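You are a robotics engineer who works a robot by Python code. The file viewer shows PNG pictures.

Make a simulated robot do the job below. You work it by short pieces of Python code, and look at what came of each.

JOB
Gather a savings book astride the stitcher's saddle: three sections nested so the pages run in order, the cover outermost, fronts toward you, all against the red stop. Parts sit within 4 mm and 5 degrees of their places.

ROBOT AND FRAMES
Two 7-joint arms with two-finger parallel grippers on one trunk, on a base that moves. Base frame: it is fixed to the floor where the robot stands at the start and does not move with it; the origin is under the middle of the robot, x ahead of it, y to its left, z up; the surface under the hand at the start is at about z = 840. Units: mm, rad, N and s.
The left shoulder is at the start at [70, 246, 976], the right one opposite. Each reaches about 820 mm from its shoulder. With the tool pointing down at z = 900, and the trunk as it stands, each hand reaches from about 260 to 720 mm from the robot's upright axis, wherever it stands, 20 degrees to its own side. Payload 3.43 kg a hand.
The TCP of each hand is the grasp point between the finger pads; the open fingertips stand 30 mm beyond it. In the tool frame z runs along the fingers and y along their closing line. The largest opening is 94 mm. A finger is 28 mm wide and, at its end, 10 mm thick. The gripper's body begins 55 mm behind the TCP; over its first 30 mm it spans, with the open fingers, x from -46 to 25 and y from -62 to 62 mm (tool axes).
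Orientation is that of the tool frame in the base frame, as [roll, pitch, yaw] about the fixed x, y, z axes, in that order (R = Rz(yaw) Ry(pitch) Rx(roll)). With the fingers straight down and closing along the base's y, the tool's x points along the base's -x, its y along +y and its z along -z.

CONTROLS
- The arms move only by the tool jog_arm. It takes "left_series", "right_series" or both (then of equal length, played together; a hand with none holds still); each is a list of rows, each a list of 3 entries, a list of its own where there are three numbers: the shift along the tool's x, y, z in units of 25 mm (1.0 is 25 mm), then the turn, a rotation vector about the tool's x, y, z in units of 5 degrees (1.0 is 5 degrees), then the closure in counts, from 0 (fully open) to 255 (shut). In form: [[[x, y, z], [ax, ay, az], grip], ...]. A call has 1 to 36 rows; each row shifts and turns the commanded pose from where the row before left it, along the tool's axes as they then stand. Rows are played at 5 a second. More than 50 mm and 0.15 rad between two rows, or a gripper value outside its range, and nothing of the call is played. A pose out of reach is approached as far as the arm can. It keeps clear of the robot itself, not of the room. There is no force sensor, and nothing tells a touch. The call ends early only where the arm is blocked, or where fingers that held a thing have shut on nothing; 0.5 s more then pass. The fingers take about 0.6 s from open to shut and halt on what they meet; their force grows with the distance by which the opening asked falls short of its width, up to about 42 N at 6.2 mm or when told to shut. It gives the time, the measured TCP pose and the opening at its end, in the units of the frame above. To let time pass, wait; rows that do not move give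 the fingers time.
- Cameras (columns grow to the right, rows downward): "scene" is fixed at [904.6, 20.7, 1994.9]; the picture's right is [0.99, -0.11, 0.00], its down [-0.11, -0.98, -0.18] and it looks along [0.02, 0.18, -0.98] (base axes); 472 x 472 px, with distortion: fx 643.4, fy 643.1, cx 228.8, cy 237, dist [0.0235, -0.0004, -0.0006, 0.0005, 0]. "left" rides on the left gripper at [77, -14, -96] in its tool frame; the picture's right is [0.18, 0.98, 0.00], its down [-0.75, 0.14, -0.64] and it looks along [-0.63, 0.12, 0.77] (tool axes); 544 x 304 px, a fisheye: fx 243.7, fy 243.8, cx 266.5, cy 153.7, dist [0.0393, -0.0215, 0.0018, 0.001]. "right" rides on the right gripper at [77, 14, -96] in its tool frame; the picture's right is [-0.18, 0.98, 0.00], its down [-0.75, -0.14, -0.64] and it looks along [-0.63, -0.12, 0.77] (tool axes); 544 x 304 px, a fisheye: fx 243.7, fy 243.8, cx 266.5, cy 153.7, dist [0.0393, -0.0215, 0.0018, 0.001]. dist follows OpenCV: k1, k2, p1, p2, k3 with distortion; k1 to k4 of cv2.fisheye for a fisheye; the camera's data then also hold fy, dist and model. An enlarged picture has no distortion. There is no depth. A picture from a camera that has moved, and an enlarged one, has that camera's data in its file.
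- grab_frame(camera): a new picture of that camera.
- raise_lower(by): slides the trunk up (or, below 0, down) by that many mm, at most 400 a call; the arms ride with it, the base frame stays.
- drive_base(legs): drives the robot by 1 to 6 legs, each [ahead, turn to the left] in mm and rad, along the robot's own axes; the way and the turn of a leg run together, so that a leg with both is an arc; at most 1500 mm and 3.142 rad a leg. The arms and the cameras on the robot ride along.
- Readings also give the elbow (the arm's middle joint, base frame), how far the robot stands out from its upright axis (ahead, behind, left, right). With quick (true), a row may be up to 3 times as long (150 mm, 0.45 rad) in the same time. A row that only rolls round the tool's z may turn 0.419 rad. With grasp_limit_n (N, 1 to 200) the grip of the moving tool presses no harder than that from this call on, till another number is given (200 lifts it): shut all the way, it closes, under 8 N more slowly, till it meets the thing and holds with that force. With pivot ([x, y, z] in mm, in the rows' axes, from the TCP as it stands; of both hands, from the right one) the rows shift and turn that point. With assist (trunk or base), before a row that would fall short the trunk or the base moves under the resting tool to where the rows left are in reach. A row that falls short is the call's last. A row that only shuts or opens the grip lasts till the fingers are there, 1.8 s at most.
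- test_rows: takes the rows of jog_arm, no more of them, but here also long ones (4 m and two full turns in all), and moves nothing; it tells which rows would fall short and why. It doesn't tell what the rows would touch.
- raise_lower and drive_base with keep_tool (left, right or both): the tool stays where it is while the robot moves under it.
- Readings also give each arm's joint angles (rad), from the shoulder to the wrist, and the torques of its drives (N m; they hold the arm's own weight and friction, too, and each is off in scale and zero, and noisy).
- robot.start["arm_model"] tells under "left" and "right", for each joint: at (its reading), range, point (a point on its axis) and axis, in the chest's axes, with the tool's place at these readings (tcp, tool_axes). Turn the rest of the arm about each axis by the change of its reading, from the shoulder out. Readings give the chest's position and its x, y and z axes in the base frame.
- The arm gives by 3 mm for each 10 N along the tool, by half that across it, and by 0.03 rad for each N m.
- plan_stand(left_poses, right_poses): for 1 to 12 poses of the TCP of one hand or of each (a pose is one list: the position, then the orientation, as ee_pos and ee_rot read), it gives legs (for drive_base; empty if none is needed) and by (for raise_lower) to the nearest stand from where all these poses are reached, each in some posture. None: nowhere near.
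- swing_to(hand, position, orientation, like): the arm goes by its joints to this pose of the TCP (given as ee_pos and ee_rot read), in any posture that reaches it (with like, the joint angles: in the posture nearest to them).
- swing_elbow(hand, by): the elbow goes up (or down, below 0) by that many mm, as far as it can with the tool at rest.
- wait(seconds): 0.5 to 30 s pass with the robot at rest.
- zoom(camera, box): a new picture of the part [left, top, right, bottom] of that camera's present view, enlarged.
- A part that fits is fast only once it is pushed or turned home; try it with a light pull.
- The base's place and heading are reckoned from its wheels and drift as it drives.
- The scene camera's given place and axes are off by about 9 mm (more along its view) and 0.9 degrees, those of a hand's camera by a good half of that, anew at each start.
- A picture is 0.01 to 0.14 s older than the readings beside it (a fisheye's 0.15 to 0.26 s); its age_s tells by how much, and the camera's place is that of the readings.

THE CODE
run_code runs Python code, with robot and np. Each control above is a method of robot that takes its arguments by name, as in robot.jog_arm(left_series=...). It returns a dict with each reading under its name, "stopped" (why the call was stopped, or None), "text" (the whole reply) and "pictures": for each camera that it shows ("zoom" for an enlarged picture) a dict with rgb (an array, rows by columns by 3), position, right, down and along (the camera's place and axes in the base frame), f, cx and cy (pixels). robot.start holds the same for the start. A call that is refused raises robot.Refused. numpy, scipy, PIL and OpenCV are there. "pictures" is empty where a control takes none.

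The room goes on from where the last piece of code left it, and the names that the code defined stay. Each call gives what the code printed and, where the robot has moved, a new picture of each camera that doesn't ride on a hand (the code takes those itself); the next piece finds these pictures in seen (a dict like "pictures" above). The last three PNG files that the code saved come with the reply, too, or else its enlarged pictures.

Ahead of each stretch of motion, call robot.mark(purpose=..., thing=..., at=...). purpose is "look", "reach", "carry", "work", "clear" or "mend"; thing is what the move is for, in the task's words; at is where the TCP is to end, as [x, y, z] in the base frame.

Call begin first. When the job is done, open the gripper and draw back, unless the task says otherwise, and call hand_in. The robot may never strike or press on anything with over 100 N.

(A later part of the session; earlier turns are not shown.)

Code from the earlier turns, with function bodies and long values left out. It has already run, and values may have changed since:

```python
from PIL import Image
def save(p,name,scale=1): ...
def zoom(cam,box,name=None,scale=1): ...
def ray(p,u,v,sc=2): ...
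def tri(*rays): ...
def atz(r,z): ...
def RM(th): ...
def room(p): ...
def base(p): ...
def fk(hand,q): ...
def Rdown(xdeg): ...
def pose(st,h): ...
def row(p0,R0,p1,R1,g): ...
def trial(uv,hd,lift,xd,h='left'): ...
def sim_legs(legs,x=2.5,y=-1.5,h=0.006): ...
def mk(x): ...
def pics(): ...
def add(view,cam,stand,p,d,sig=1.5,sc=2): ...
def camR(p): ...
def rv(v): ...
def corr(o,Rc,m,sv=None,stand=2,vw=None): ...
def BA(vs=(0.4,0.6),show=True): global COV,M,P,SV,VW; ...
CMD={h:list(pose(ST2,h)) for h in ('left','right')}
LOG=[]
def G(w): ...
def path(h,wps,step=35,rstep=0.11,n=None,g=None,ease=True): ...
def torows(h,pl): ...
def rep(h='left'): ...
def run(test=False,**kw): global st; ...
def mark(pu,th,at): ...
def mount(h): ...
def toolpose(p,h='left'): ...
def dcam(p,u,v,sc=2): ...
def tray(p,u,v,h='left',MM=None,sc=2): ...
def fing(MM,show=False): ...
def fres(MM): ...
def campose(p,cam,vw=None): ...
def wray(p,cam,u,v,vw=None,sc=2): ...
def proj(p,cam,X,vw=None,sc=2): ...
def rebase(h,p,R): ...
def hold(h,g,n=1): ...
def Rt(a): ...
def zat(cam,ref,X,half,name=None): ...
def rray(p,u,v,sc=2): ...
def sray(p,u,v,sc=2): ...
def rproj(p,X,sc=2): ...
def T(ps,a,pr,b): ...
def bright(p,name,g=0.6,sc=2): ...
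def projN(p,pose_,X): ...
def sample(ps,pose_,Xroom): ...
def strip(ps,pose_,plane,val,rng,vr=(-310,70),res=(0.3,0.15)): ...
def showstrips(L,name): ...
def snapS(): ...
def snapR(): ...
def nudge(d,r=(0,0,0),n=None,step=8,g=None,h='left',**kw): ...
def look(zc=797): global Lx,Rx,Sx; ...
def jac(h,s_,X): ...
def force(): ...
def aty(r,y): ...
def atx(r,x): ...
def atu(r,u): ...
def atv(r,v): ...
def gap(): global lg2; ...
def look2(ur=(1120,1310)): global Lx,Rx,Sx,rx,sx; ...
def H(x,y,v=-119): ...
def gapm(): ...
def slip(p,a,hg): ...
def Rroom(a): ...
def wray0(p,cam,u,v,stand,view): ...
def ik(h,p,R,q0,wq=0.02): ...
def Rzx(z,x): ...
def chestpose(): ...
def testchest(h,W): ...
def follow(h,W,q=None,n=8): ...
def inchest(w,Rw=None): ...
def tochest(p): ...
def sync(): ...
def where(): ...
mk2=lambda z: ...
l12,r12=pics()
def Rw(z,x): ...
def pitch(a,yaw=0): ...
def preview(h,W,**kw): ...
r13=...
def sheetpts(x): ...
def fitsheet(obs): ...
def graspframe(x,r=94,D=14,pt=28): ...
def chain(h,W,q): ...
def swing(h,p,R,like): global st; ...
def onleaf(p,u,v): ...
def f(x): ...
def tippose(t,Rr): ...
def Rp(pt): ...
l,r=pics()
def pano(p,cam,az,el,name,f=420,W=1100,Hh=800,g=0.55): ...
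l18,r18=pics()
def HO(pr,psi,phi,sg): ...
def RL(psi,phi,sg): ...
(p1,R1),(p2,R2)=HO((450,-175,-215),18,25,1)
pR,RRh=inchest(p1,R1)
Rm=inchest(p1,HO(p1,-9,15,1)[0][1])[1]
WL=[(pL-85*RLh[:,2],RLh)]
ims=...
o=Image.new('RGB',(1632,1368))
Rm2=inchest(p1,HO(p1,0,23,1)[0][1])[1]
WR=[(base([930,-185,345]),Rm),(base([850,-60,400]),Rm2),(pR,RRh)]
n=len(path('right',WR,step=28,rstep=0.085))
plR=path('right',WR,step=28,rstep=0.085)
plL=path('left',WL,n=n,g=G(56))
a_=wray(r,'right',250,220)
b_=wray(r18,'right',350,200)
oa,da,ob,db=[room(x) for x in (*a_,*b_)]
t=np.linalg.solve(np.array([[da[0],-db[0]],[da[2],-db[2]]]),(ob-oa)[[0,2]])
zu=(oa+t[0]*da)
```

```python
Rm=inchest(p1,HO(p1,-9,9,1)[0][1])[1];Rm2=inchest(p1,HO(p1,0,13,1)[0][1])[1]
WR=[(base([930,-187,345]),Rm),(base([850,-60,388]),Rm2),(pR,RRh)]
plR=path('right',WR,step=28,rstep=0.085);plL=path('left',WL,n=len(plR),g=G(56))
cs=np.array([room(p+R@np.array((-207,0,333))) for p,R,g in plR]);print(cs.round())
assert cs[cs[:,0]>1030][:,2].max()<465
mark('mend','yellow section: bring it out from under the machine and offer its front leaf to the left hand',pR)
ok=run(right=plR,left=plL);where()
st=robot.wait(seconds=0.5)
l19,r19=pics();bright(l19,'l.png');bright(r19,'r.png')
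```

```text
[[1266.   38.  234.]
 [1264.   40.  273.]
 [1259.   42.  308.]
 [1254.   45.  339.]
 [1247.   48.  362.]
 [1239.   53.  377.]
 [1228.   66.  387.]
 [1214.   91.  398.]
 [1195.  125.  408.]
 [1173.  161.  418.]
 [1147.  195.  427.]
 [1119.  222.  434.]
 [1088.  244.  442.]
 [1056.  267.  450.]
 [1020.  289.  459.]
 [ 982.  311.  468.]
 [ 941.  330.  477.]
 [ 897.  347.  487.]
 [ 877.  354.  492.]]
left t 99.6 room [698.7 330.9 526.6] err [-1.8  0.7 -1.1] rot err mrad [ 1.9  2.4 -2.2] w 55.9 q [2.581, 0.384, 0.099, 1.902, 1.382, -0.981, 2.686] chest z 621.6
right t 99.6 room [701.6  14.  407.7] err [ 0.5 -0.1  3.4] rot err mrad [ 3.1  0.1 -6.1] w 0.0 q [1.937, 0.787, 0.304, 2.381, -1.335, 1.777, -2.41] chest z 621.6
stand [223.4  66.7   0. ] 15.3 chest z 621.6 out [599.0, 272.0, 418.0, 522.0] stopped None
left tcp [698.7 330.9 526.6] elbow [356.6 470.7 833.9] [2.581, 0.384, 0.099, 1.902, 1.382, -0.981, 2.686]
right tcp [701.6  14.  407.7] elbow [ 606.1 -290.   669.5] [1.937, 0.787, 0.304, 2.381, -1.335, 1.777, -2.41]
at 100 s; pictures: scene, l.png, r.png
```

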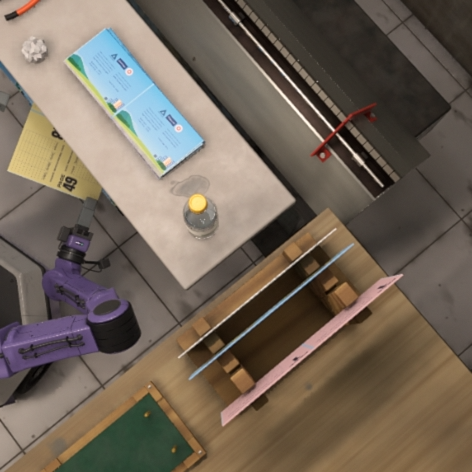

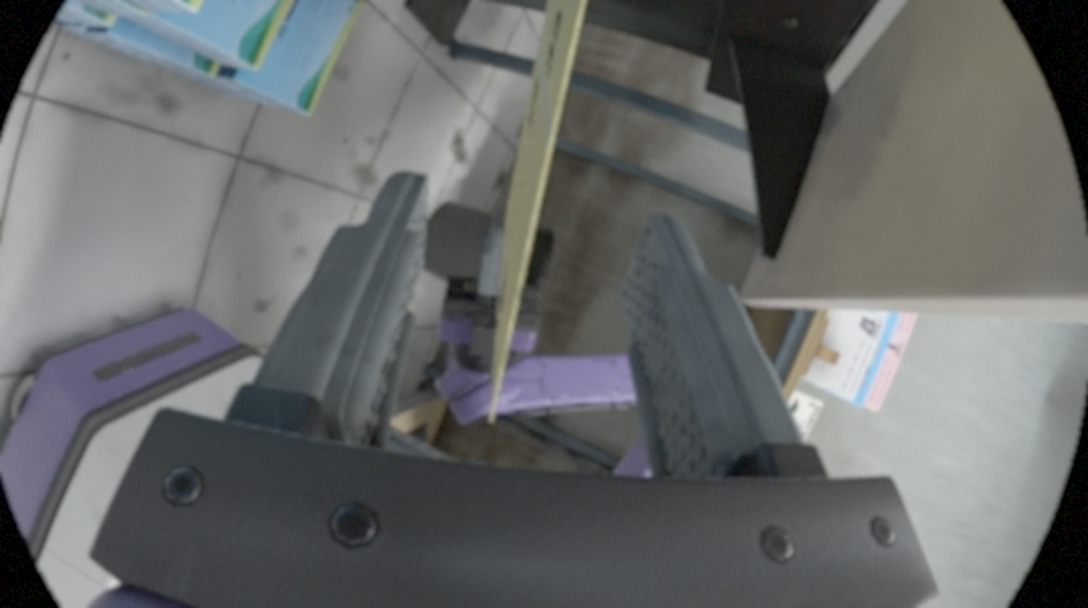

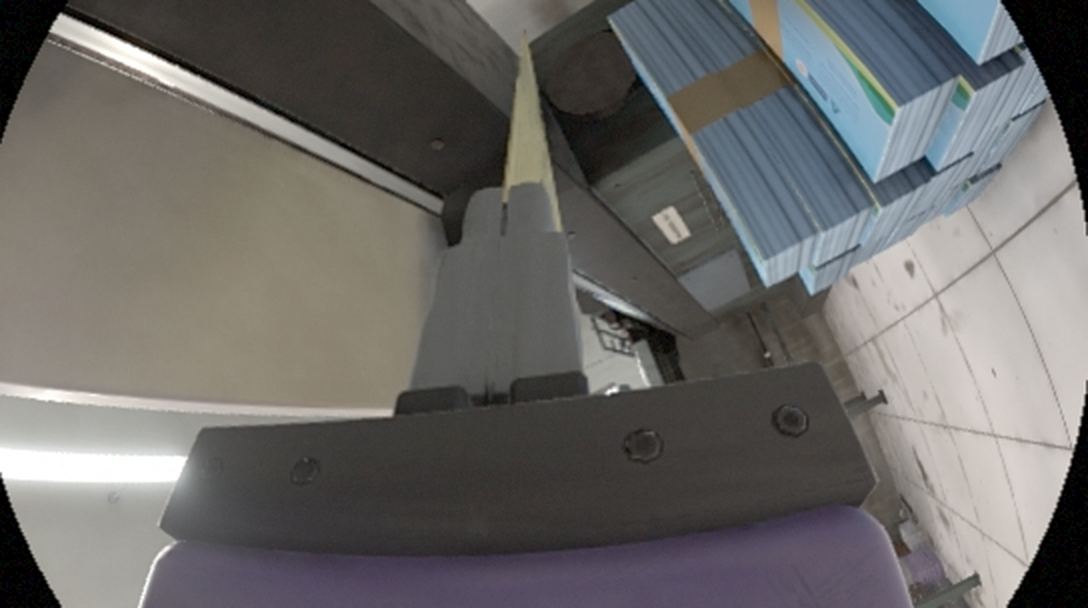

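```python
for uv in [(492,421),(522,300),(544,200),(565,100),(586,5)]:
    o,d=tray(l19,*uv);print('edge',uv,o+d*(85-o[2])/d[2])
for uv in [(546,5),(528,100),(510,200),(500,280)]:
    o,d=tray(l19,*uv);print('far',uv,o+d*(308-o[2])/d[2])
sz=zoom('scene',[0,90,130,220],'s.png',2)
p,R=pose(st,'right')
for c_ in [(16,0,12),(-94,0,12),(-207,0,12),(-207,0,173)]: print(c_,proj(sz,'scene',p+R@np.array(c_)))
```

```text
edge (492, 421) [-159.9    6.8   85. ]
edge (522, 300) [-68.6   8.7  85. ]
edge (544, 200) [-17.5   8.5  85. ]
edge (565, 100) [23.6  7.8 85. ]
edge (586, 5) [58.4  7.5 85. ]
far (546, 5) [ 40.7   4.9 308. ]
far (528, 100) [-38.3   5.8 308. ]
far (510, 200) [-132.2    6.6  308. ]
far (500, 280) [-222.3   11.   308. ]
(16, 0, 12) [695. 854.]
(-94, 0, 12) [388.3 737.2]
(-207, 0, 12) [ 56.4 610.7]
(-207, 0, 173) [229.5 164.1]
at 100 s; pictures: s.png
```

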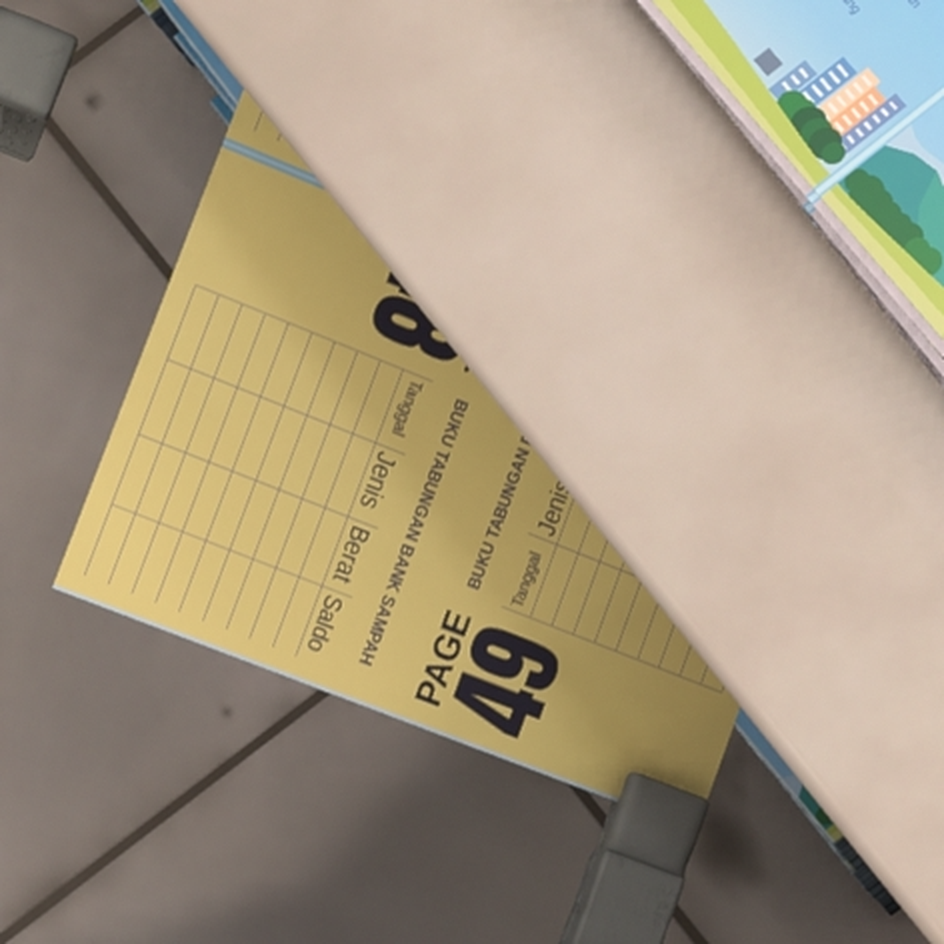

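```python
p,R=CMD['left'];pt=p+R@[0,7.5,85]
mark('mend','yellow section: take its front leaf with the left hand',pt)
run(left=path('left',[(p+R@[0,6,45],R),(pt,R)],step=22,g=G(26)))
st=robot.wait(seconds=0.5)
l20,r20=pics();bright(l20,'l.png');sz=zoom('scene',[0,90,130,220],'s.png',2)
```

```text
left t 101.7 room [743.4 262.9 495.3] err [-1.1 -0.4 -3.3] rot err mrad [ 2.4  5.2 -5.2] w 26.1 q [2.396, 0.262, 0.274, 1.791, 1.499, -0.848, 2.587] chest z 621.5
at 102 s; pictures: scene, r.png, l.png, s.png
```

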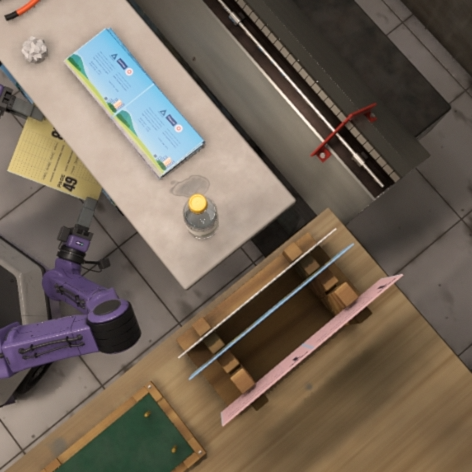

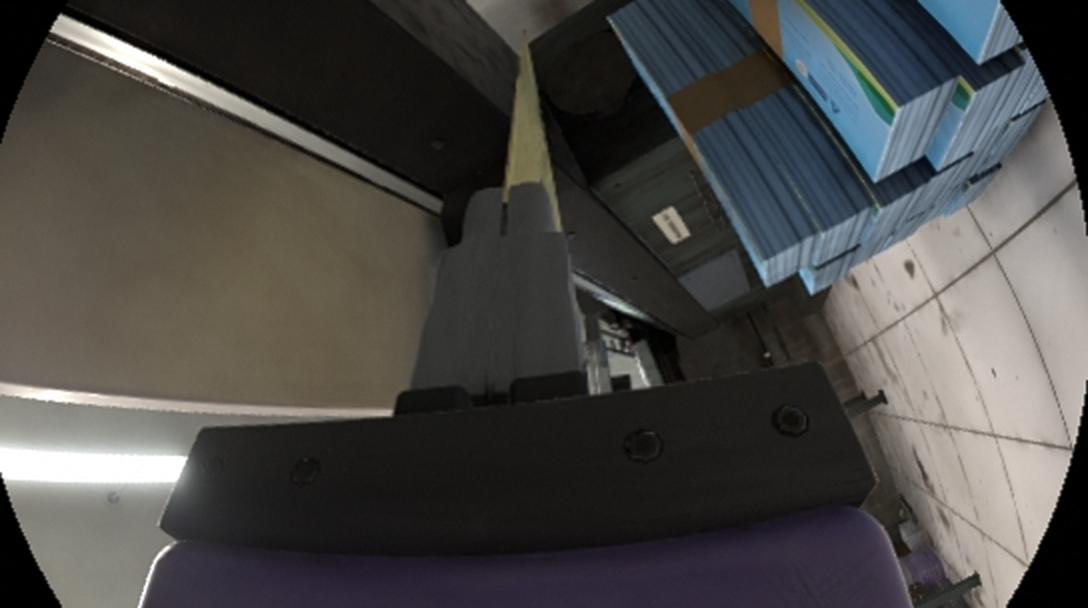

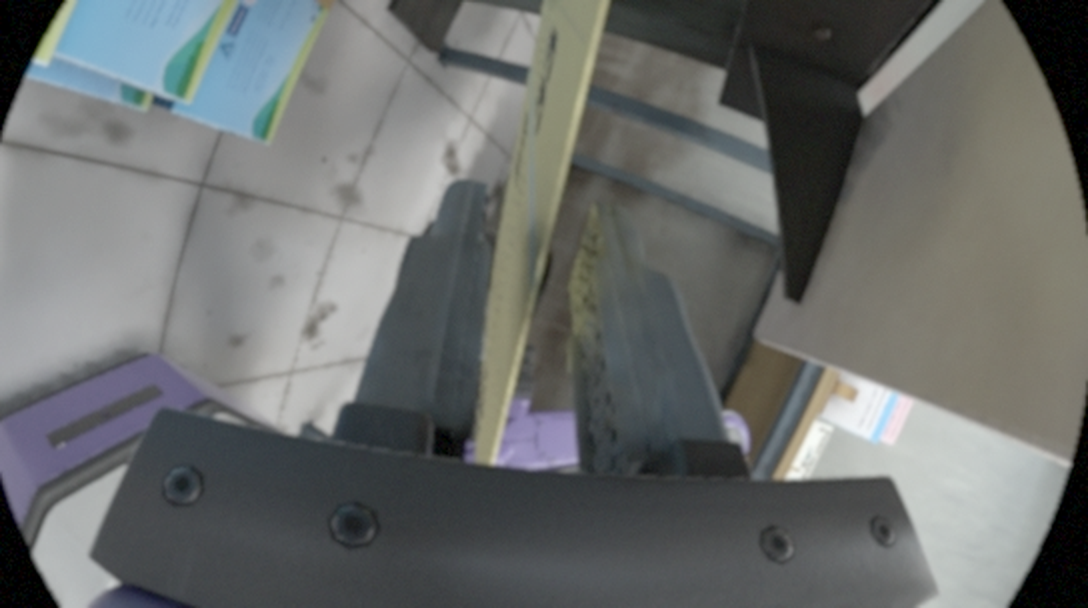

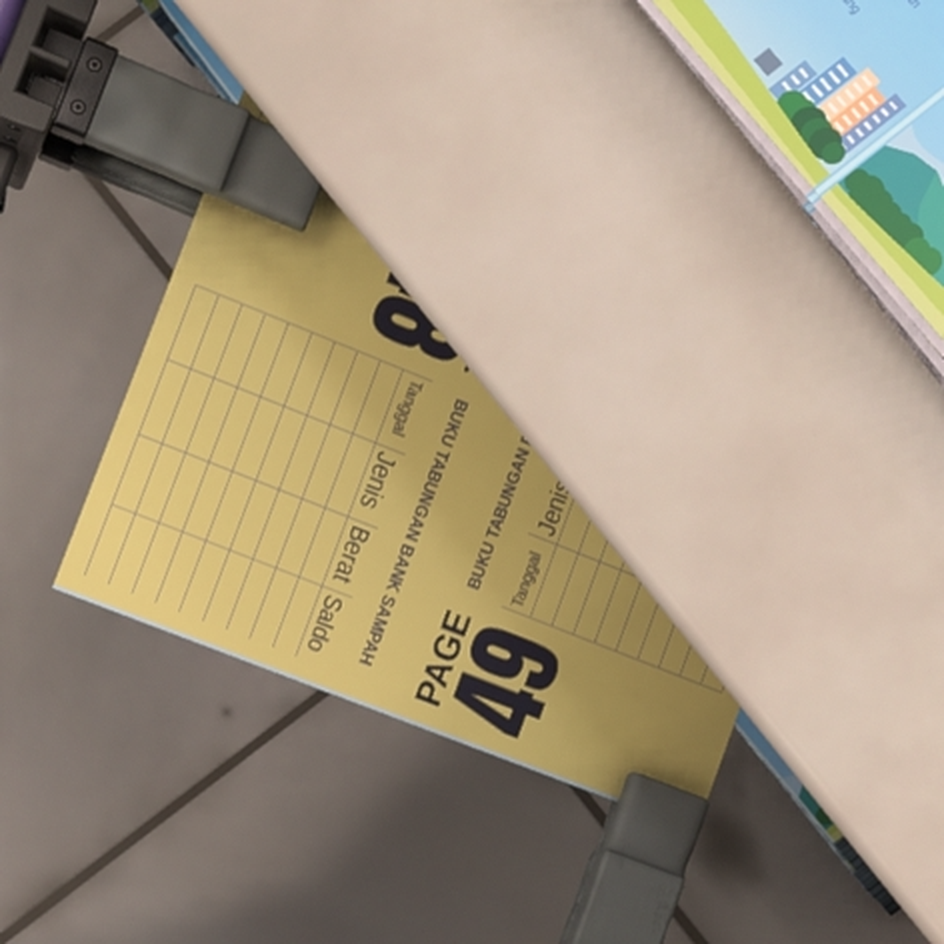

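```python
for uv in [(494,455),(531,300),(566,170),(606,5)]:
    o,d=tray(l20,*uv);print('edge',uv,o+d*(0-o[2])/d[2])
for uv in [(543,5),(522,110),(500,220)]:
    o,d=tray(l20,*uv);print('far',uv,o+d*(223-o[2])/d[2])
for uv in [(488,190),(598,205),(478,380),(610,400)]:
    o,d=tray(l20,*uv);print('pad edges',uv,o+d*(14-o[0])/d[0])
```

```text
edge (494, 455) [-66.4  -0.2   0. ]
edge (531, 300) [-1.5 -0.2  0. ]
edge (566, 170) [31.3  0.6  0. ]
edge (606, 5) [63.5  0.5  0. ]
far (543, 5) [ 46.   -0.8 223. ]
far (522, 110) [-23.   -0.9 223. ]
far (500, 220) [-106.7   -2.2  223. ]
pad edges (488, 190) [ 14.  -13.7  21.2]
pad edges (598, 205) [14.  14.5 23.2]
pad edges (478, 380) [ 14.  -11.1 -40.4]
pad edges (610, 400) [ 14.    8.8 -41.3]
at 102 s; pictures: none, as the robot has not moved
```

```python
run(left=hold('left',255,1))
def CW(W): return [inchest(*w) for w in W]
pl0=tochest(CMD['left'][0]);c,C=chestpose();Rl0=C.T@CMD['left'][1];pr0=tochest(CMD['right'][0]);Rr0=C.T@CMD['right'][1]
WLc=[(pl0-50*Rl0[:,2],Rl0),((450,300,-60),RL(-8,60,1)),((410,470,-70),RL(-34,110,1)),((410,535,-110),RL(-34,150,1))]
WRc=[(pr0+25*Rr0[:,0],Rr0),((430,-230,-190),Rzx(pitch(45,15),[-0.1,-1,0])),((390,-200,-80),Rdown(-100))]
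preview('left',CW(WLc),n=30);preview('right',CW(WRc),n=30)
l21,r21=pics();bright(l21,'l.png')
```

```text
left t 102.7 room [743.4 263.1 495.1] err [-1.2 -0.1 -3.5] rot err mrad [ 2.4  5.2 -5.2] w 4.1 q [2.396, 0.264, 0.274, 1.791, 1.501, -0.848, 2.587] chest z 621.5
2 [707.9 316.6 525.3] wrist [614.8 460.5 607.2] elbow [366.8 460.1 833.6] [2.56, 0.36, 0.12, 1.89, 1.4, -0.96, 2.68] 0.0 0.0
5 [652.5 382.  546.3] wrist [587.1 521.2 657.8] elbow [331.7 444.7 861.9] [2.73, 0.32, -0.1, 1.89, 1.17, -1.22, 2.89] 0.0 0.0
8 [599.2 443.4 559.4] wrist [573.6 556.6 709.9] elbow [319.5 417.  879.2] [2.82, 0.21, -0.25, 1.82, 0.95, -1.47, 2.97] 0.0 0.0
11 [562.3 495.2 561.3] wrist [556.7 572.1 734.9] elbow [315.1 396.  887.7] [2.86, 0.14, -0.35, 1.82, 0.78, -1.5, 2.86] 0.0 0.0
14 [533.6 543.1 559.6] wrist [533.  577.5 746.4] elbow [308.3 376.8 894.6] [2.9, 0.07, -0.44, 1.87, 0.58, -1.36, 2.64] 0.0 0.0
17 [511.1 586.2 556.4] wrist [504.4 574.4 745.9] elbow [299.4 358.  900.4] [2.95, 0.01, -0.51, 1.96, 0.38, -1.1, 2.4] 0.0 0.0
20 [495.7 621.6 552.1] wrist [476.5 565.2 732.5] elbow [305.4 330.6 901.1] [2.95, -0.09, -0.59, 2.08, 0.28, -0.76, 2.16] 0.0 0.0
23 [485.6 649.7 543.5] wrist [452.7 552.8 703.5] elbow [316.3 315.4 897.9] [2.92, -0.16, -0.63, 2.21, 0.15, -0.37, 2.03] 0.0 0.0
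26 [478.7 673.3 527.4] wrist [433.1 541.  655.9] elbow [350.4 309.  884.1] [2.8, -0.21, -0.66, 2.32, 0.07, 0.1, 1.95] 0.0 0.0
29 [477.1 688.  511.5] wrist [424.4 532.1 606.5] elbow [398.4 308.1 855.2] [2.61, -0.26, -0.67, 2.37, 0.08, 0.51, 1.92] 0.0 0.0
30 every row is in reach
2 [712.3 -10.  394.1] wrist [ 553.6 -114.3  396.1] elbow [ 602.7 -299.8  671.6] [1.95, 0.81, 0.23, 2.33, -1.38, 1.73, -2.32] 0.0 0.0
5 [708.6 -22.2 398.3] wrist [ 551.3 -126.1  421.5] elbow [ 591.6 -303.7  703.6] [2.12, 0.8, 0.1, 2.41, -1.25, 1.6, -2.26] 0.0 0.0
8 [704.8 -31.9 406.4] wrist [ 556.6 -133.8  461.2] elbow [ 572.4 -295.6  755. ] [2.36, 0.72, -0.03, 2.49, -1.01, 1.35, -2.15] 2.4 0.024
11 [701.4 -39.2 417. ] wrist [ 588.8 -143.5  511.8] elbow [ 527.  -315.   793.8] [2.66, 0.75, -0.12, 2.49, -0.72, 0.75, -1.98] 11.6 0.121
14 [698.6 -44.  429. ] wrist [ 605.3 -118.9  568.4] elbow [ 497.  -261.1  852.6] [2.82, 0.5, -0.05, 2.49, -0.15, 0.38, -2.01] 8.8 0.115
17 [694.9 -46.  443.2] wrist [ 606.7 -100.6  599.7] elbow [ 466.2 -206.4  885.7] [2.91, 0.27, -0.01, 2.49, 0.12, 0.19, -1.95] 3.9 0.058
20 [687.  -44.6 463.2] wrist [601.7 -78.3 617.9] elbow [ 458.1 -220.9  885.8] [2.95, 0.33, 0.09, 2.49, 1.2, 0.29, -2.98] 10.4 0.061
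23 [676.  -40.3 487.9] wrist [588.9 -45.8 631.2] elbow [ 457.1 -219.3  886.5] [2.95, 0.34, 0.24, 2.49, 1.31, 0.54, -2.98] 24.3 0.282
26 [663.  -33.4 516.3] wrist [570.5 -17.6 659.1] elbow [ 461.2 -249.8  875.6] [2.95, 0.47, 0.43, 2.49, 1.4, 0.89, -2.98] 25.8 0.519
29 [651.6 -26.3 541.5] wrist [558.4 -10.3 688.1] elbow [ 465.3 -284.5  857.9] [2.95, 0.61, 0.55, 2.49, 1.45, 1.1, -2.98] 25.5 0.666
30 right hand would fall short: row 10, 11, 12, 13, 14, 15, 16, 17, 18, 19, 20, 21, 22, 23, 24, 25, 26, 27, 28, 29, 30 (row 10: joint 4 at its end (1 is at the shoulder); short by 6.0 mm and 0.07 rad; another posture of the arm reaches the last pose; with assist the robot looks for a place from which the rows are in reach)
at 103 s; pictures: scene, r.png, l.png
```

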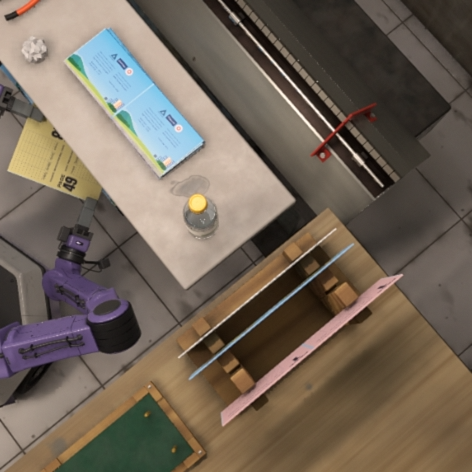

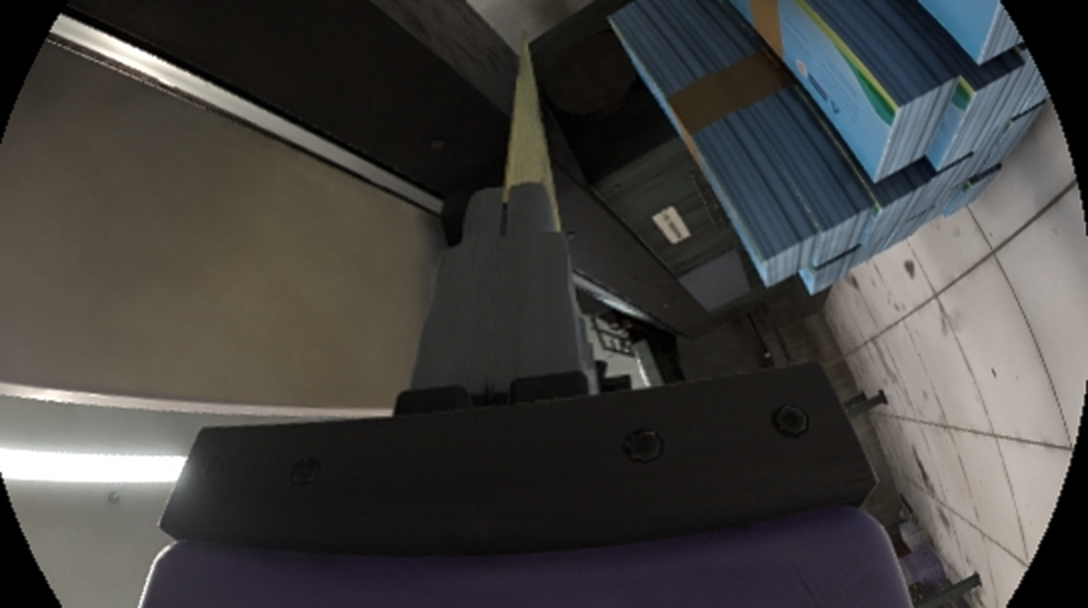

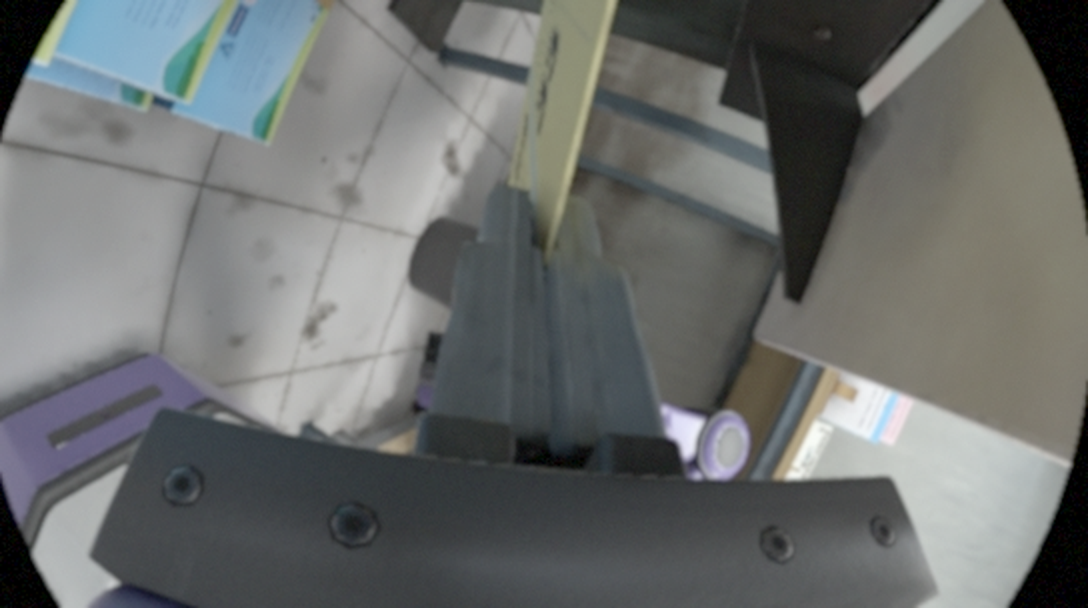

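```python
print(st['text'])
st=robot.wait(seconds=0.5);print(st['left_width'],st['right_width'],st['left_joint torques'],st['right_joint torques'])
print(LOG[-2][0]['left_joint torques'],LOG[-2][0]['right_joint torques'])
z_=zoom('left',[220,70,320,170],'l.png',2);bright(z_,'l.png')
```

```text
time: 102.7
left_ee_pos: [468.0, 634.7, 495.1]
left_ee_rot: [2.012, 0.003, 1.171]
left_width: 4.1
left_joint angles: [2.396, 0.264, 0.274, 1.791, 1.501, -0.848, 2.587]
left_joint torques: [13.99, -1.8, 2.44, -5.47, 0.45, -0.41, 0.12]
left_elbow: [89.8, 599.2, 809.4]
right_ee_pos: [573.2, 405.0, 407.7]
right_ee_rot: [-1.567, 0.438, -0.398]
right_width: 0.0
right_joint angles: [1.937, 0.787, 0.305, 2.381, -1.335, 1.777, -2.41]
right_joint torques: [9.29, -1.33, 5.13, 1.19, -0.97, 0.28, -0.01]
right_elbow: [664.5, 99.7, 669.5]
left joints allow a turn about the tool's z of: [6.283, -0.349]
trunk travel left (down, up): [-200.0, 640.0]
robot x, y, heading: [147.6, 180.5, 0.862]
stands out: [624.0, 272.0, 379.0, 522.0]
chest position: [148.6, 177.7, 621.5]
chest axes: [[0.6467, 0.7627, -0.0002], [-0.7627, 0.6467, 0.0001], [0.0002, 0.0001, 1.0]]
4.1 0.0 [14.25, -1.41, 2.38, -5.45, 0.51, -0.42, -0.01] [10.12, -1.51, 4.83, 0.84, -0.95, 0.24, -0.03]
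[13.71, -1.4, 2.23, -5.45, 0.6, -0.31, 0.0] [9.93, -2.24, 5.14, 1.19, -0.87, 0.25, 0.02]
at 103 s; pictures: scene, l.png
```

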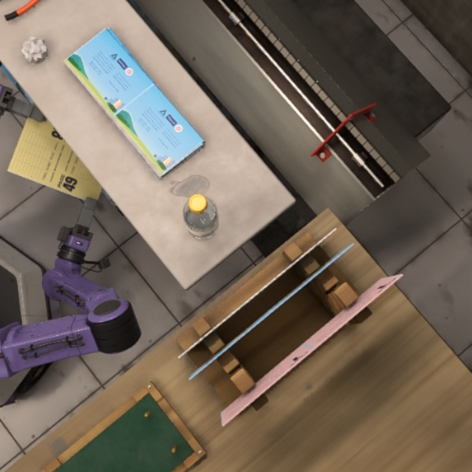

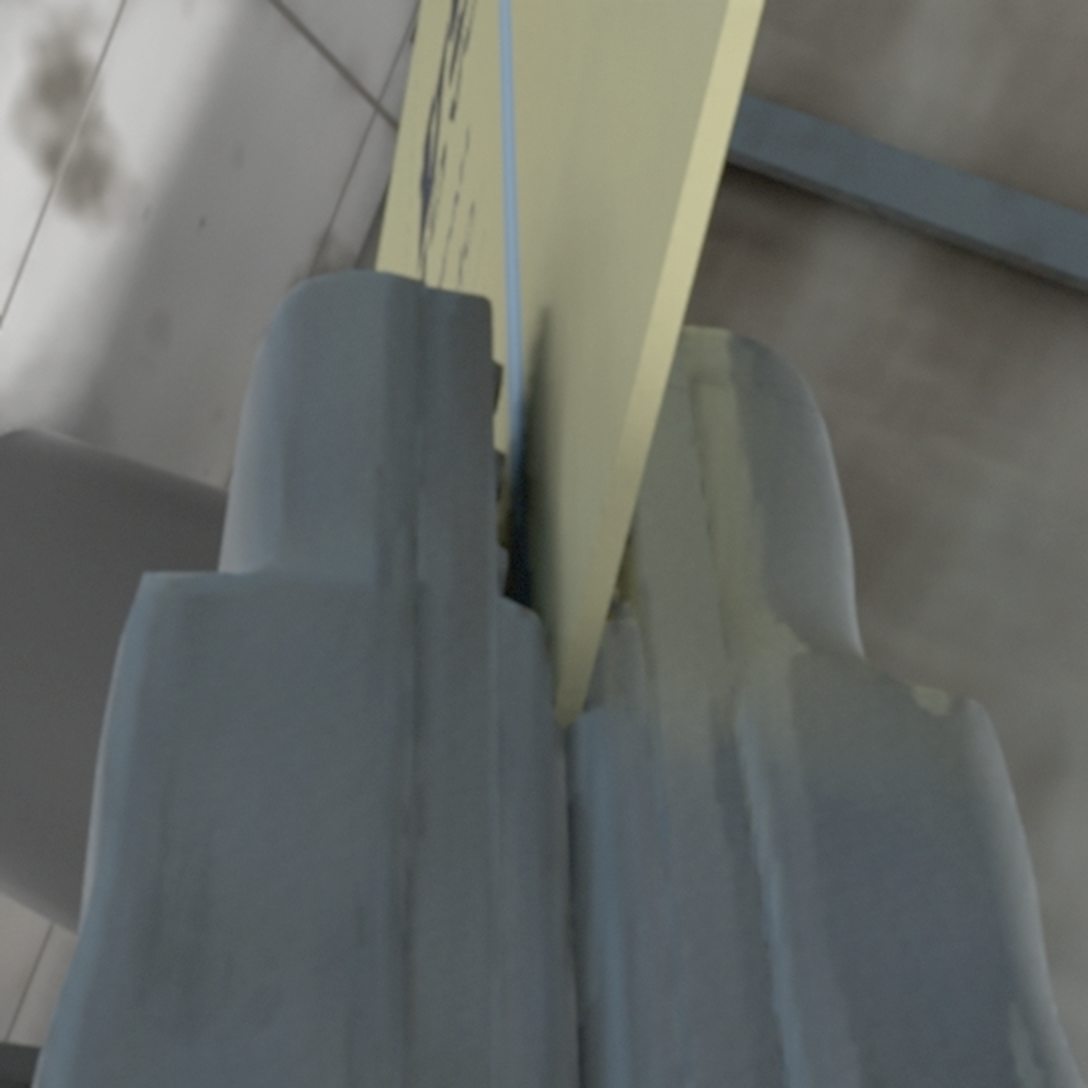

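```python
for nm,uv in [('tip',(490,298)),('pad base',(503,597)),('pad top',(540,615)),('pad edge',(560,725)),('R pad top',(580,712)),('R pad base',(640,706)),('R2',(612,620)),('R2b',(638,616))]:
    o,d=tray(z_,*uv);print(nm,[ (o+d*(x-o[0])/d[0]).round(1).tolist() for x in (14,10,0,-14)])
for uv in [(765,5),(728,5),(580,715),(556,715)]:
    o,d=tray(z_,*uv);print('leaf edge',o+d*(0-o[2])/d[2])
zr=zoom('right',[200,70,320,190],'r.png',2);bright(zr,'r.png')
im=Image.fromarray((255*(l19['rgb'][80:250,160:420]/255.)**0.5).astype(np.uint8)).resize((1040,680),Image.LANCZOS);im.save('a.png')
im=Image.fromarray((255*(r12['rgb'][70:220,90:430]/255.)**0.6).astype(np.uint8)).resize((1360,600),Image.LANCZOS);im.save('b.png')
```

```text
tip [[14.0, -3.0, 24.6], [10.0, -2.2, 33.1], [0.0, -0.3, 54.2], [-14.0, 2.5, 83.9]]
pad base [[14.0, -2.6, -2.0], [10.0, -1.8, 4.4], [0.0, 0.2, 20.6], [-14.0, 3.1, 43.3]]
pad top [[14.0, -1.1, -2.9], [10.0, -0.2, 3.5], [0.0, 2.1, 19.5], [-14.0, 5.4, 41.9]]
pad edge [[14.0, -0.5, -10.3], [10.0, 0.5, -4.5], [0.0, 2.9, 10.1], [-14.0, 6.3, 30.6]]
R pad top [[14.0, 0.3, -9.3], [10.0, 1.3, -3.4], [0.0, 3.9, 11.4], [-14.0, 7.5, 32.2]]
R pad base [[14.0, 2.7, -8.3], [10.0, 3.9, -2.3], [0.0, 6.9, 12.7], [-14.0, 11.2, 33.7]]
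R2 [[14.0, 1.8, -2.5], [10.0, 3.0, 4.0], [0.0, 5.9, 20.1], [-14.0, 9.9, 42.6]]
R2b [[14.0, 2.9, -1.9], [10.0, 4.2, 4.6], [0.0, 7.2, 20.8], [-14.0, 11.6, 43.5]]
leaf edge [38.2  2.1  0. ]
leaf edge [37.9  0.8  0. ]
leaf edge [7.6 1.9 0. ]
leaf edge [7.4 0.9 0. ]
at 103 s; pictures: r.png, a.png, b.png
```

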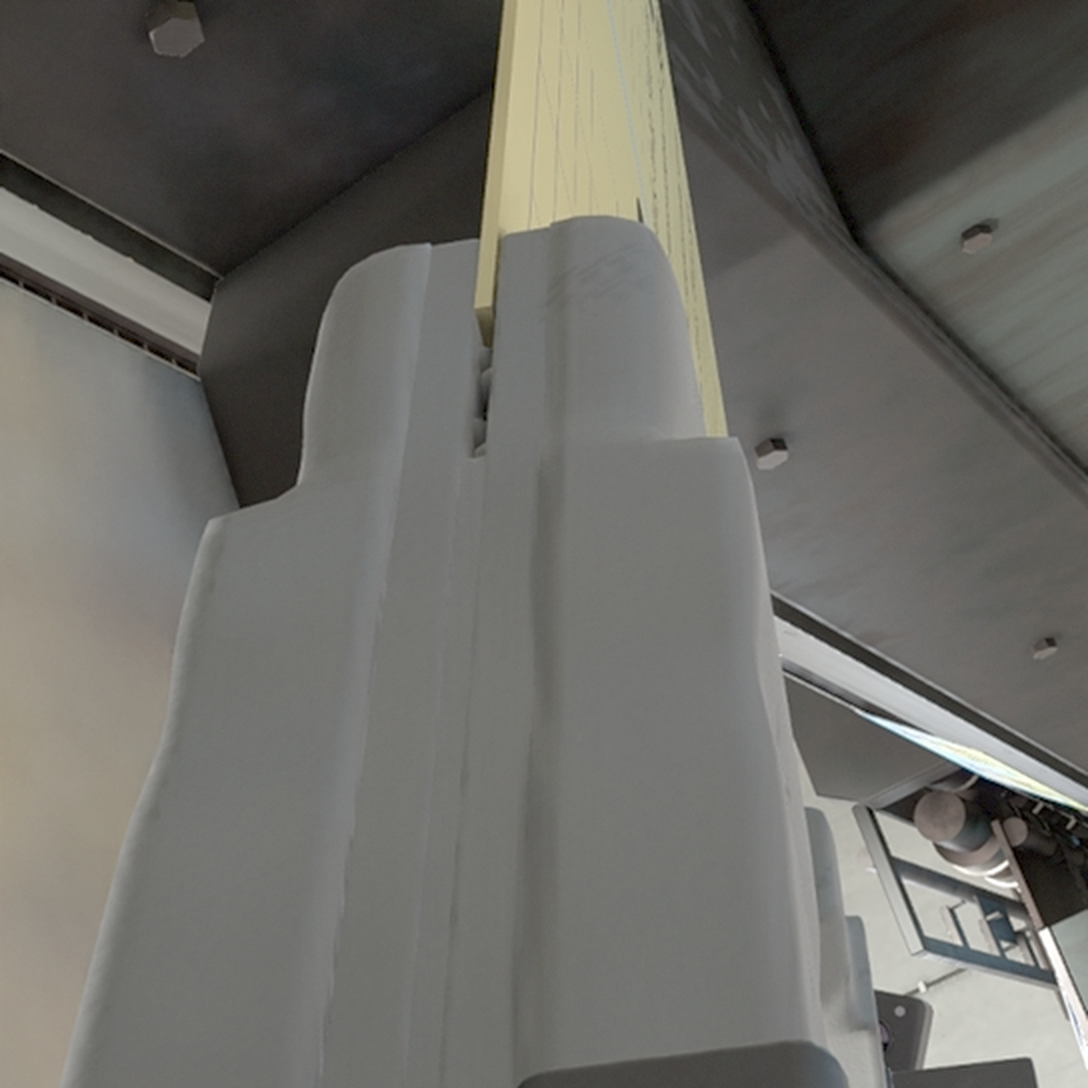

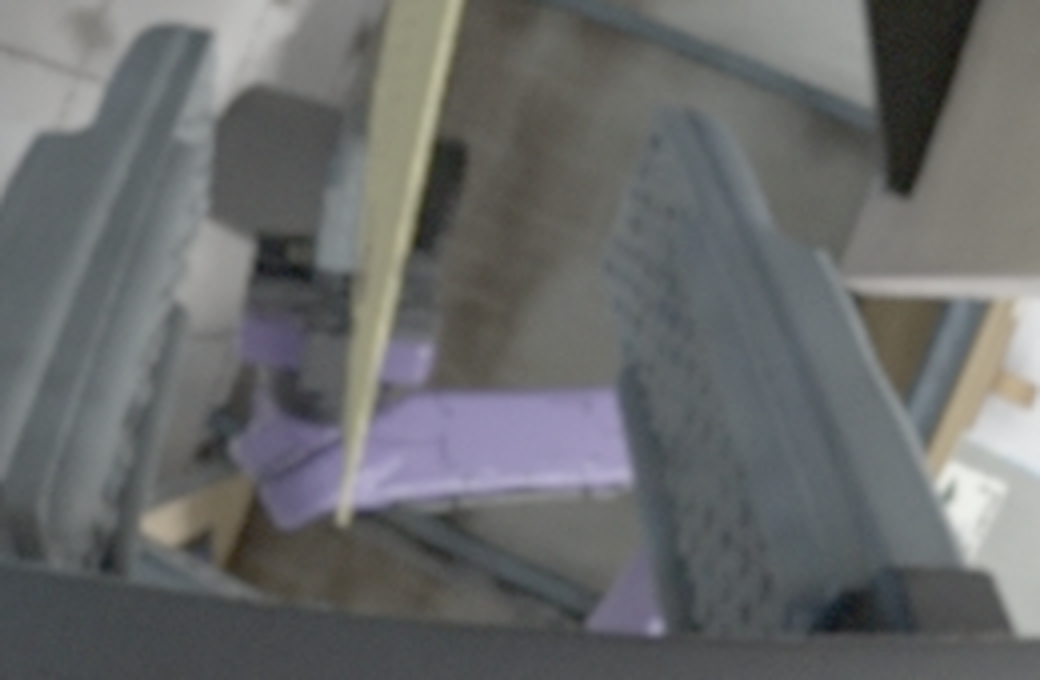

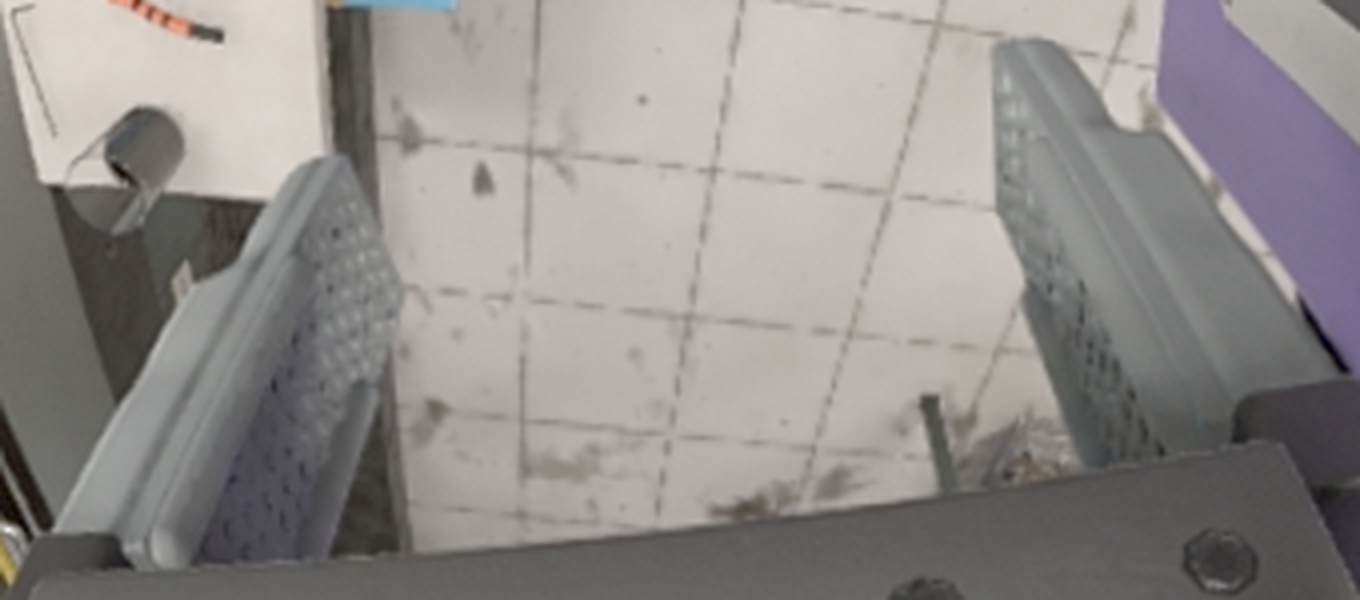

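```python
p,R=CMD['left'];pt=p+R@[0,0.3,-7]
mark('mend','yellow section: move the left pinch from the rails to the flat fingertips',pt)
run(left=[(p,R,G(13)),(pt,R,G(13)),(pt,R,G(13)),(pt,R,255)])
st=robot.wait(seconds=0.5);print(st['left_width'])
z_=zoom('left',[220,70,320,170],'l.png',2);bright(z_,'l.png')
```

```text
left t 104.8 room [740.1 269.3 501.2] err [-1.   0.9 -0.6] rot err mrad [ 7.4  1.2 -5.1] w 0.1 q [2.417, 0.272, 0.262, 1.801, 1.487, -0.855, 2.599] chest z 621.5
0.1
at 105 s; pictures: scene, l.png
```

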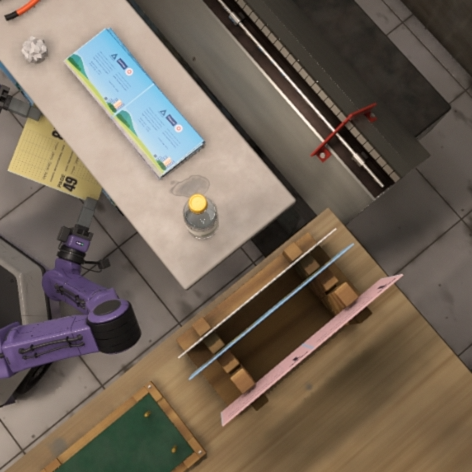

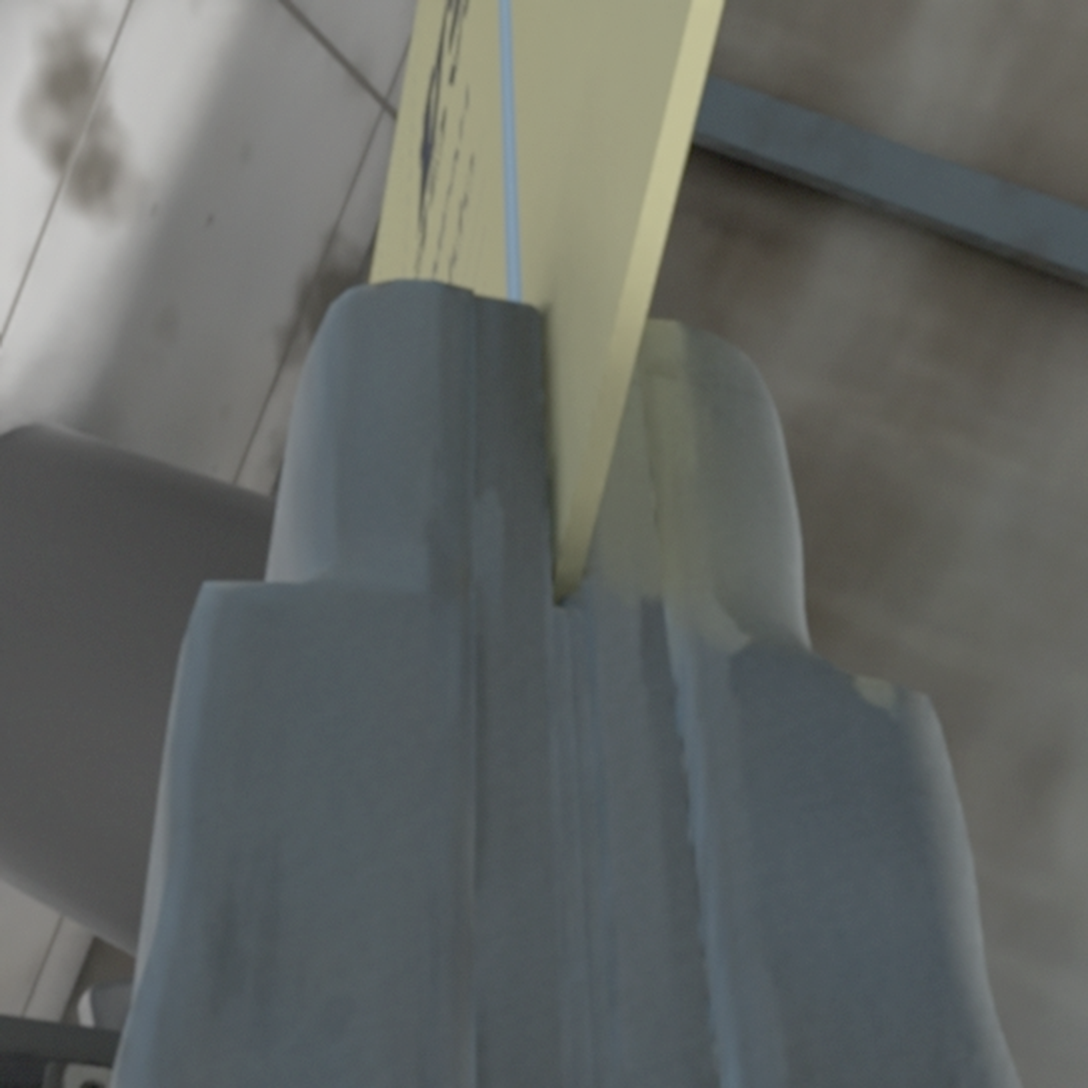

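```python
X,e=tri(wray(l19,'left',192,308),wray(l20,'left',152,353));print('base corner',tochest(X),X[2],e)
X,e=tri(wray(l19,'left',97,428),wray(l20,'left',92,452));print('base top corner',tochest(X),X[2],e)
s_=robot.grab_frame(camera='scene')['pictures']['scene']
X,e=tri(wray(l19,'left',250,358),sray(s_,78,545));print('base top corner 2',tochest(X),X[2],e)
X,e=tri(wray(l19,'left',258,66),wray(l20,'left',190,101));print('bundle top',room(X),e)
pl0=tochest(CMD['left'][0]);c,C=chestpose();Rl0=C.T@CMD['left'][1]
WLc=[(pl0-50*Rl0[:,2],Rl0),((475,300,-45),RL(-10,58,1)),((440,470,-50),RL(-34,108,1)),((420,545,-95),RL(-34,150,1))]
preview('left',CW(WLc),n=26);plL=path('left',CW(WLc),n=26)
for p,R,g in plL[:20:2]:
    print(room(p+R@[161,0,230]).round(),'near corner chest',tochest(p+R@[-161,0,230]).round()+[0,0,621])
```

```text
base corner [ 260.2  -84.4 -553.1] 68.43409844952298 [3.4 3.4]
base top corner [ -568.9  -217.8 -1355.4] -733.9329194989452 [11.3 11.3]
base top corner 2 [ 233.8  -99.2 -447.8] 173.70595195660638 [1. 1.]
bundle top [764.1 190.3 225.4] [0.2 0.2]
2 [699.7 331.  533.4] wrist [608.7 475.3 617.2] elbow [357.  461.6 838.9] [2.6, 0.37, 0.08, 1.9, 1.36, -1.0, 2.72] 0.0 0.0
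5 [647.1 407.9 562.8] wrist [596.8 544.7 684.7] elbow [333.4 439.  864. ] [2.74, 0.29, -0.14, 1.79, 1.12, -1.39, 2.98] 0.0 0.0
8 [602.9 476.6 576.5] wrist [593.  578.  736.9] elbow [343.7 400.4 874.9] [2.75, 0.13, -0.32, 1.67, 1.01, -1.66, 2.95] 0.0 0.0
11 [571.4 535.3 576. ] wrist [572.4 590.9 757.6] elbow [341.5 380.9 881.3] [2.78, 0.05, -0.44, 1.68, 0.8, -1.58, 2.72] 0.0 0.0
14 [545.9 588.1 574.3] wrist [542.2 589.3 764.3] elbow [334.5 356.7 888.8] [2.82, -0.03, -0.53, 1.78, 0.59, -1.29, 2.42] 0.0 0.0
17 [524.5 630.9 571.7] wrist [506.6 578.4 753.4] elbow [327.1 331.9 893.9] [2.87, -0.11, -0.6, 1.94, 0.4, -0.9, 2.16] 0.0 0.0
20 [505.8 664.2 561.2] wrist [471.9 564.  719. ] elbow [331.2 313.4 892.5] [2.87, -0.18, -0.64, 2.11, 0.26, -0.43, 1.98] 0.0 0.0
23 [490.3 690.7 539. ] wrist [442.2 550.4 657.8] elbow [359.9 312.  879.4] [2.76, -0.21, -0.67, 2.27, 0.15, 0.15, 1.87] 0.0 0.0
25 [484.2 700.3 526.5] wrist [431.4 544.4 621.5] elbow [386.8 316.1 863.6] [2.65, -0.22, -0.68, 2.33, 0.13, 0.45, 1.84] 0.0 0.0
26 every row is in reach
[983. 194. 412.] near corner chest [ 461. -174.  411.]
[946. 242. 433.] near corner chest [ 437. -112.  431.]
[892. 277. 428.] near corner chest [384. -22. 422.]
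[828. 317. 407.] near corner chest [328.  92. 401.]
[775. 369. 382.] near corner chest [296. 204. 382.]
[743. 428. 365.] near corner chest [288. 300. 362.]
[721. 490. 353.] near corner chest [294. 398. 347.]
[708. 553. 348.] near corner chest [311. 492. 341.]
[701. 614. 349.] near corner chest [334. 576. 345.]
[698. 672. 356.] near corner chest [354. 646. 358.]
at 105 s; pictures: scene
```

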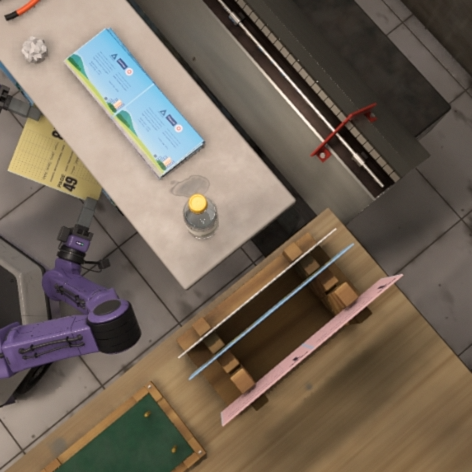

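```python
mark('mend','yellow section: right hand lets go',CMD['right'][0])
run(right=hold('right',G(40),1))
l22,r22=pics();bright(l22,'l.png');bright(r22,'r.png')
WLc=[(pl0-50*Rl0[:,2],RL(13,27,1)),((490,300,-50),RL(-22,52,1)),((440,470,-50),RL(-36,106,1)),((420,545,-95),RL(-34,150,1))]
preview('left',CW(WLc),n=26);plL=path('left',CW(WLc),n=26)
pr_,Rr_=pose(st,'right')
for p,R,g in plL[:5]: print('held corner in right tool',Rr_.T@(p+R@[-161,0,230]-pr_))
```

```text
right t 106.1 room [702.   14.6 408.1] err [0.9 0.5 3.8] rot err mrad [ 4.5 -0.1  2.5] w 40.0 q [1.941, 0.787, 0.302, 2.377, -1.337, 1.77, -2.398] chest z 621.5
2 [700.2 332.9 533.3] wrist [633.7 484.8 626. ] elbow [372.4 452.9 834.5] [2.55, 0.32, 0.08, 1.78, 1.26, -1.17, 2.85] 0.0 0.0
5 [654.5 414.3 560.4] wrist [640.3 560.1 681.4] elbow [379.3 426.  844.5] [2.57, 0.2, -0.17, 1.57, 1.26, -1.74, 2.98] 0.0 0.001
8 [614.6 485.1 571.5] wrist [628.5 599.6 722.5] elbow [375.1 419.9 850. ] [2.6, 0.17, -0.3, 1.48, 1.1, -1.91, 2.9] 0.0 0.0
11 [579.2 543.  571.5] wrist [590.  611.2 748.5] elbow [362.9 394.  867. ] [2.68, 0.08, -0.46, 1.57, 0.9, -1.72, 2.62] 0.0 0.0
14 [547.7 593.4 571.5] wrist [545.2 601.9 761.3] elbow [349.9 356.9 881.9] [2.76, -0.05, -0.58, 1.74, 0.69, -1.35, 2.29] 0.0 0.0
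17 [522.9 633.7 571.5] wrist [504.2 583.9 753.9] elbow [340.9 323.3 888.6] [2.82, -0.16, -0.65, 1.93, 0.54, -0.93, 2.02] 0.0 0.0
20 [503.9 665.7 561.7] wrist [468.9 566.4 719.8] elbow [340.1 306.3 888.6] [2.84, -0.21, -0.68, 2.11, 0.43, -0.44, 1.81] 0.0 0.0
23 [489.2 691.1 539.1] wrist [440.5 551.  657.8] elbow [352.4 318.4 883.3] [2.79, -0.18, -0.66, 2.28, 0.31, 0.16, 1.68] 0.0 0.0
25 [484.2 700.3 526.5] wrist [431.4 544.4 621.5] elbow [371.9 329.7 872.7] [2.7, -0.16, -0.65, 2.33, 0.24, 0.47, 1.67] 0.0 0.0
26 every row is in reach
held corner in right tool [-2.2 -1.2  5.6]
held corner in right tool [-46.2  10.2  -6.2]
held corner in right tool [-92.6  29.6 -18.9]
held corner in right tool [-144.3   54.8  -31.2]
held corner in right tool [-199.4   84.   -40.2]
at 106 s; pictures: scene, l.png, r.png
```

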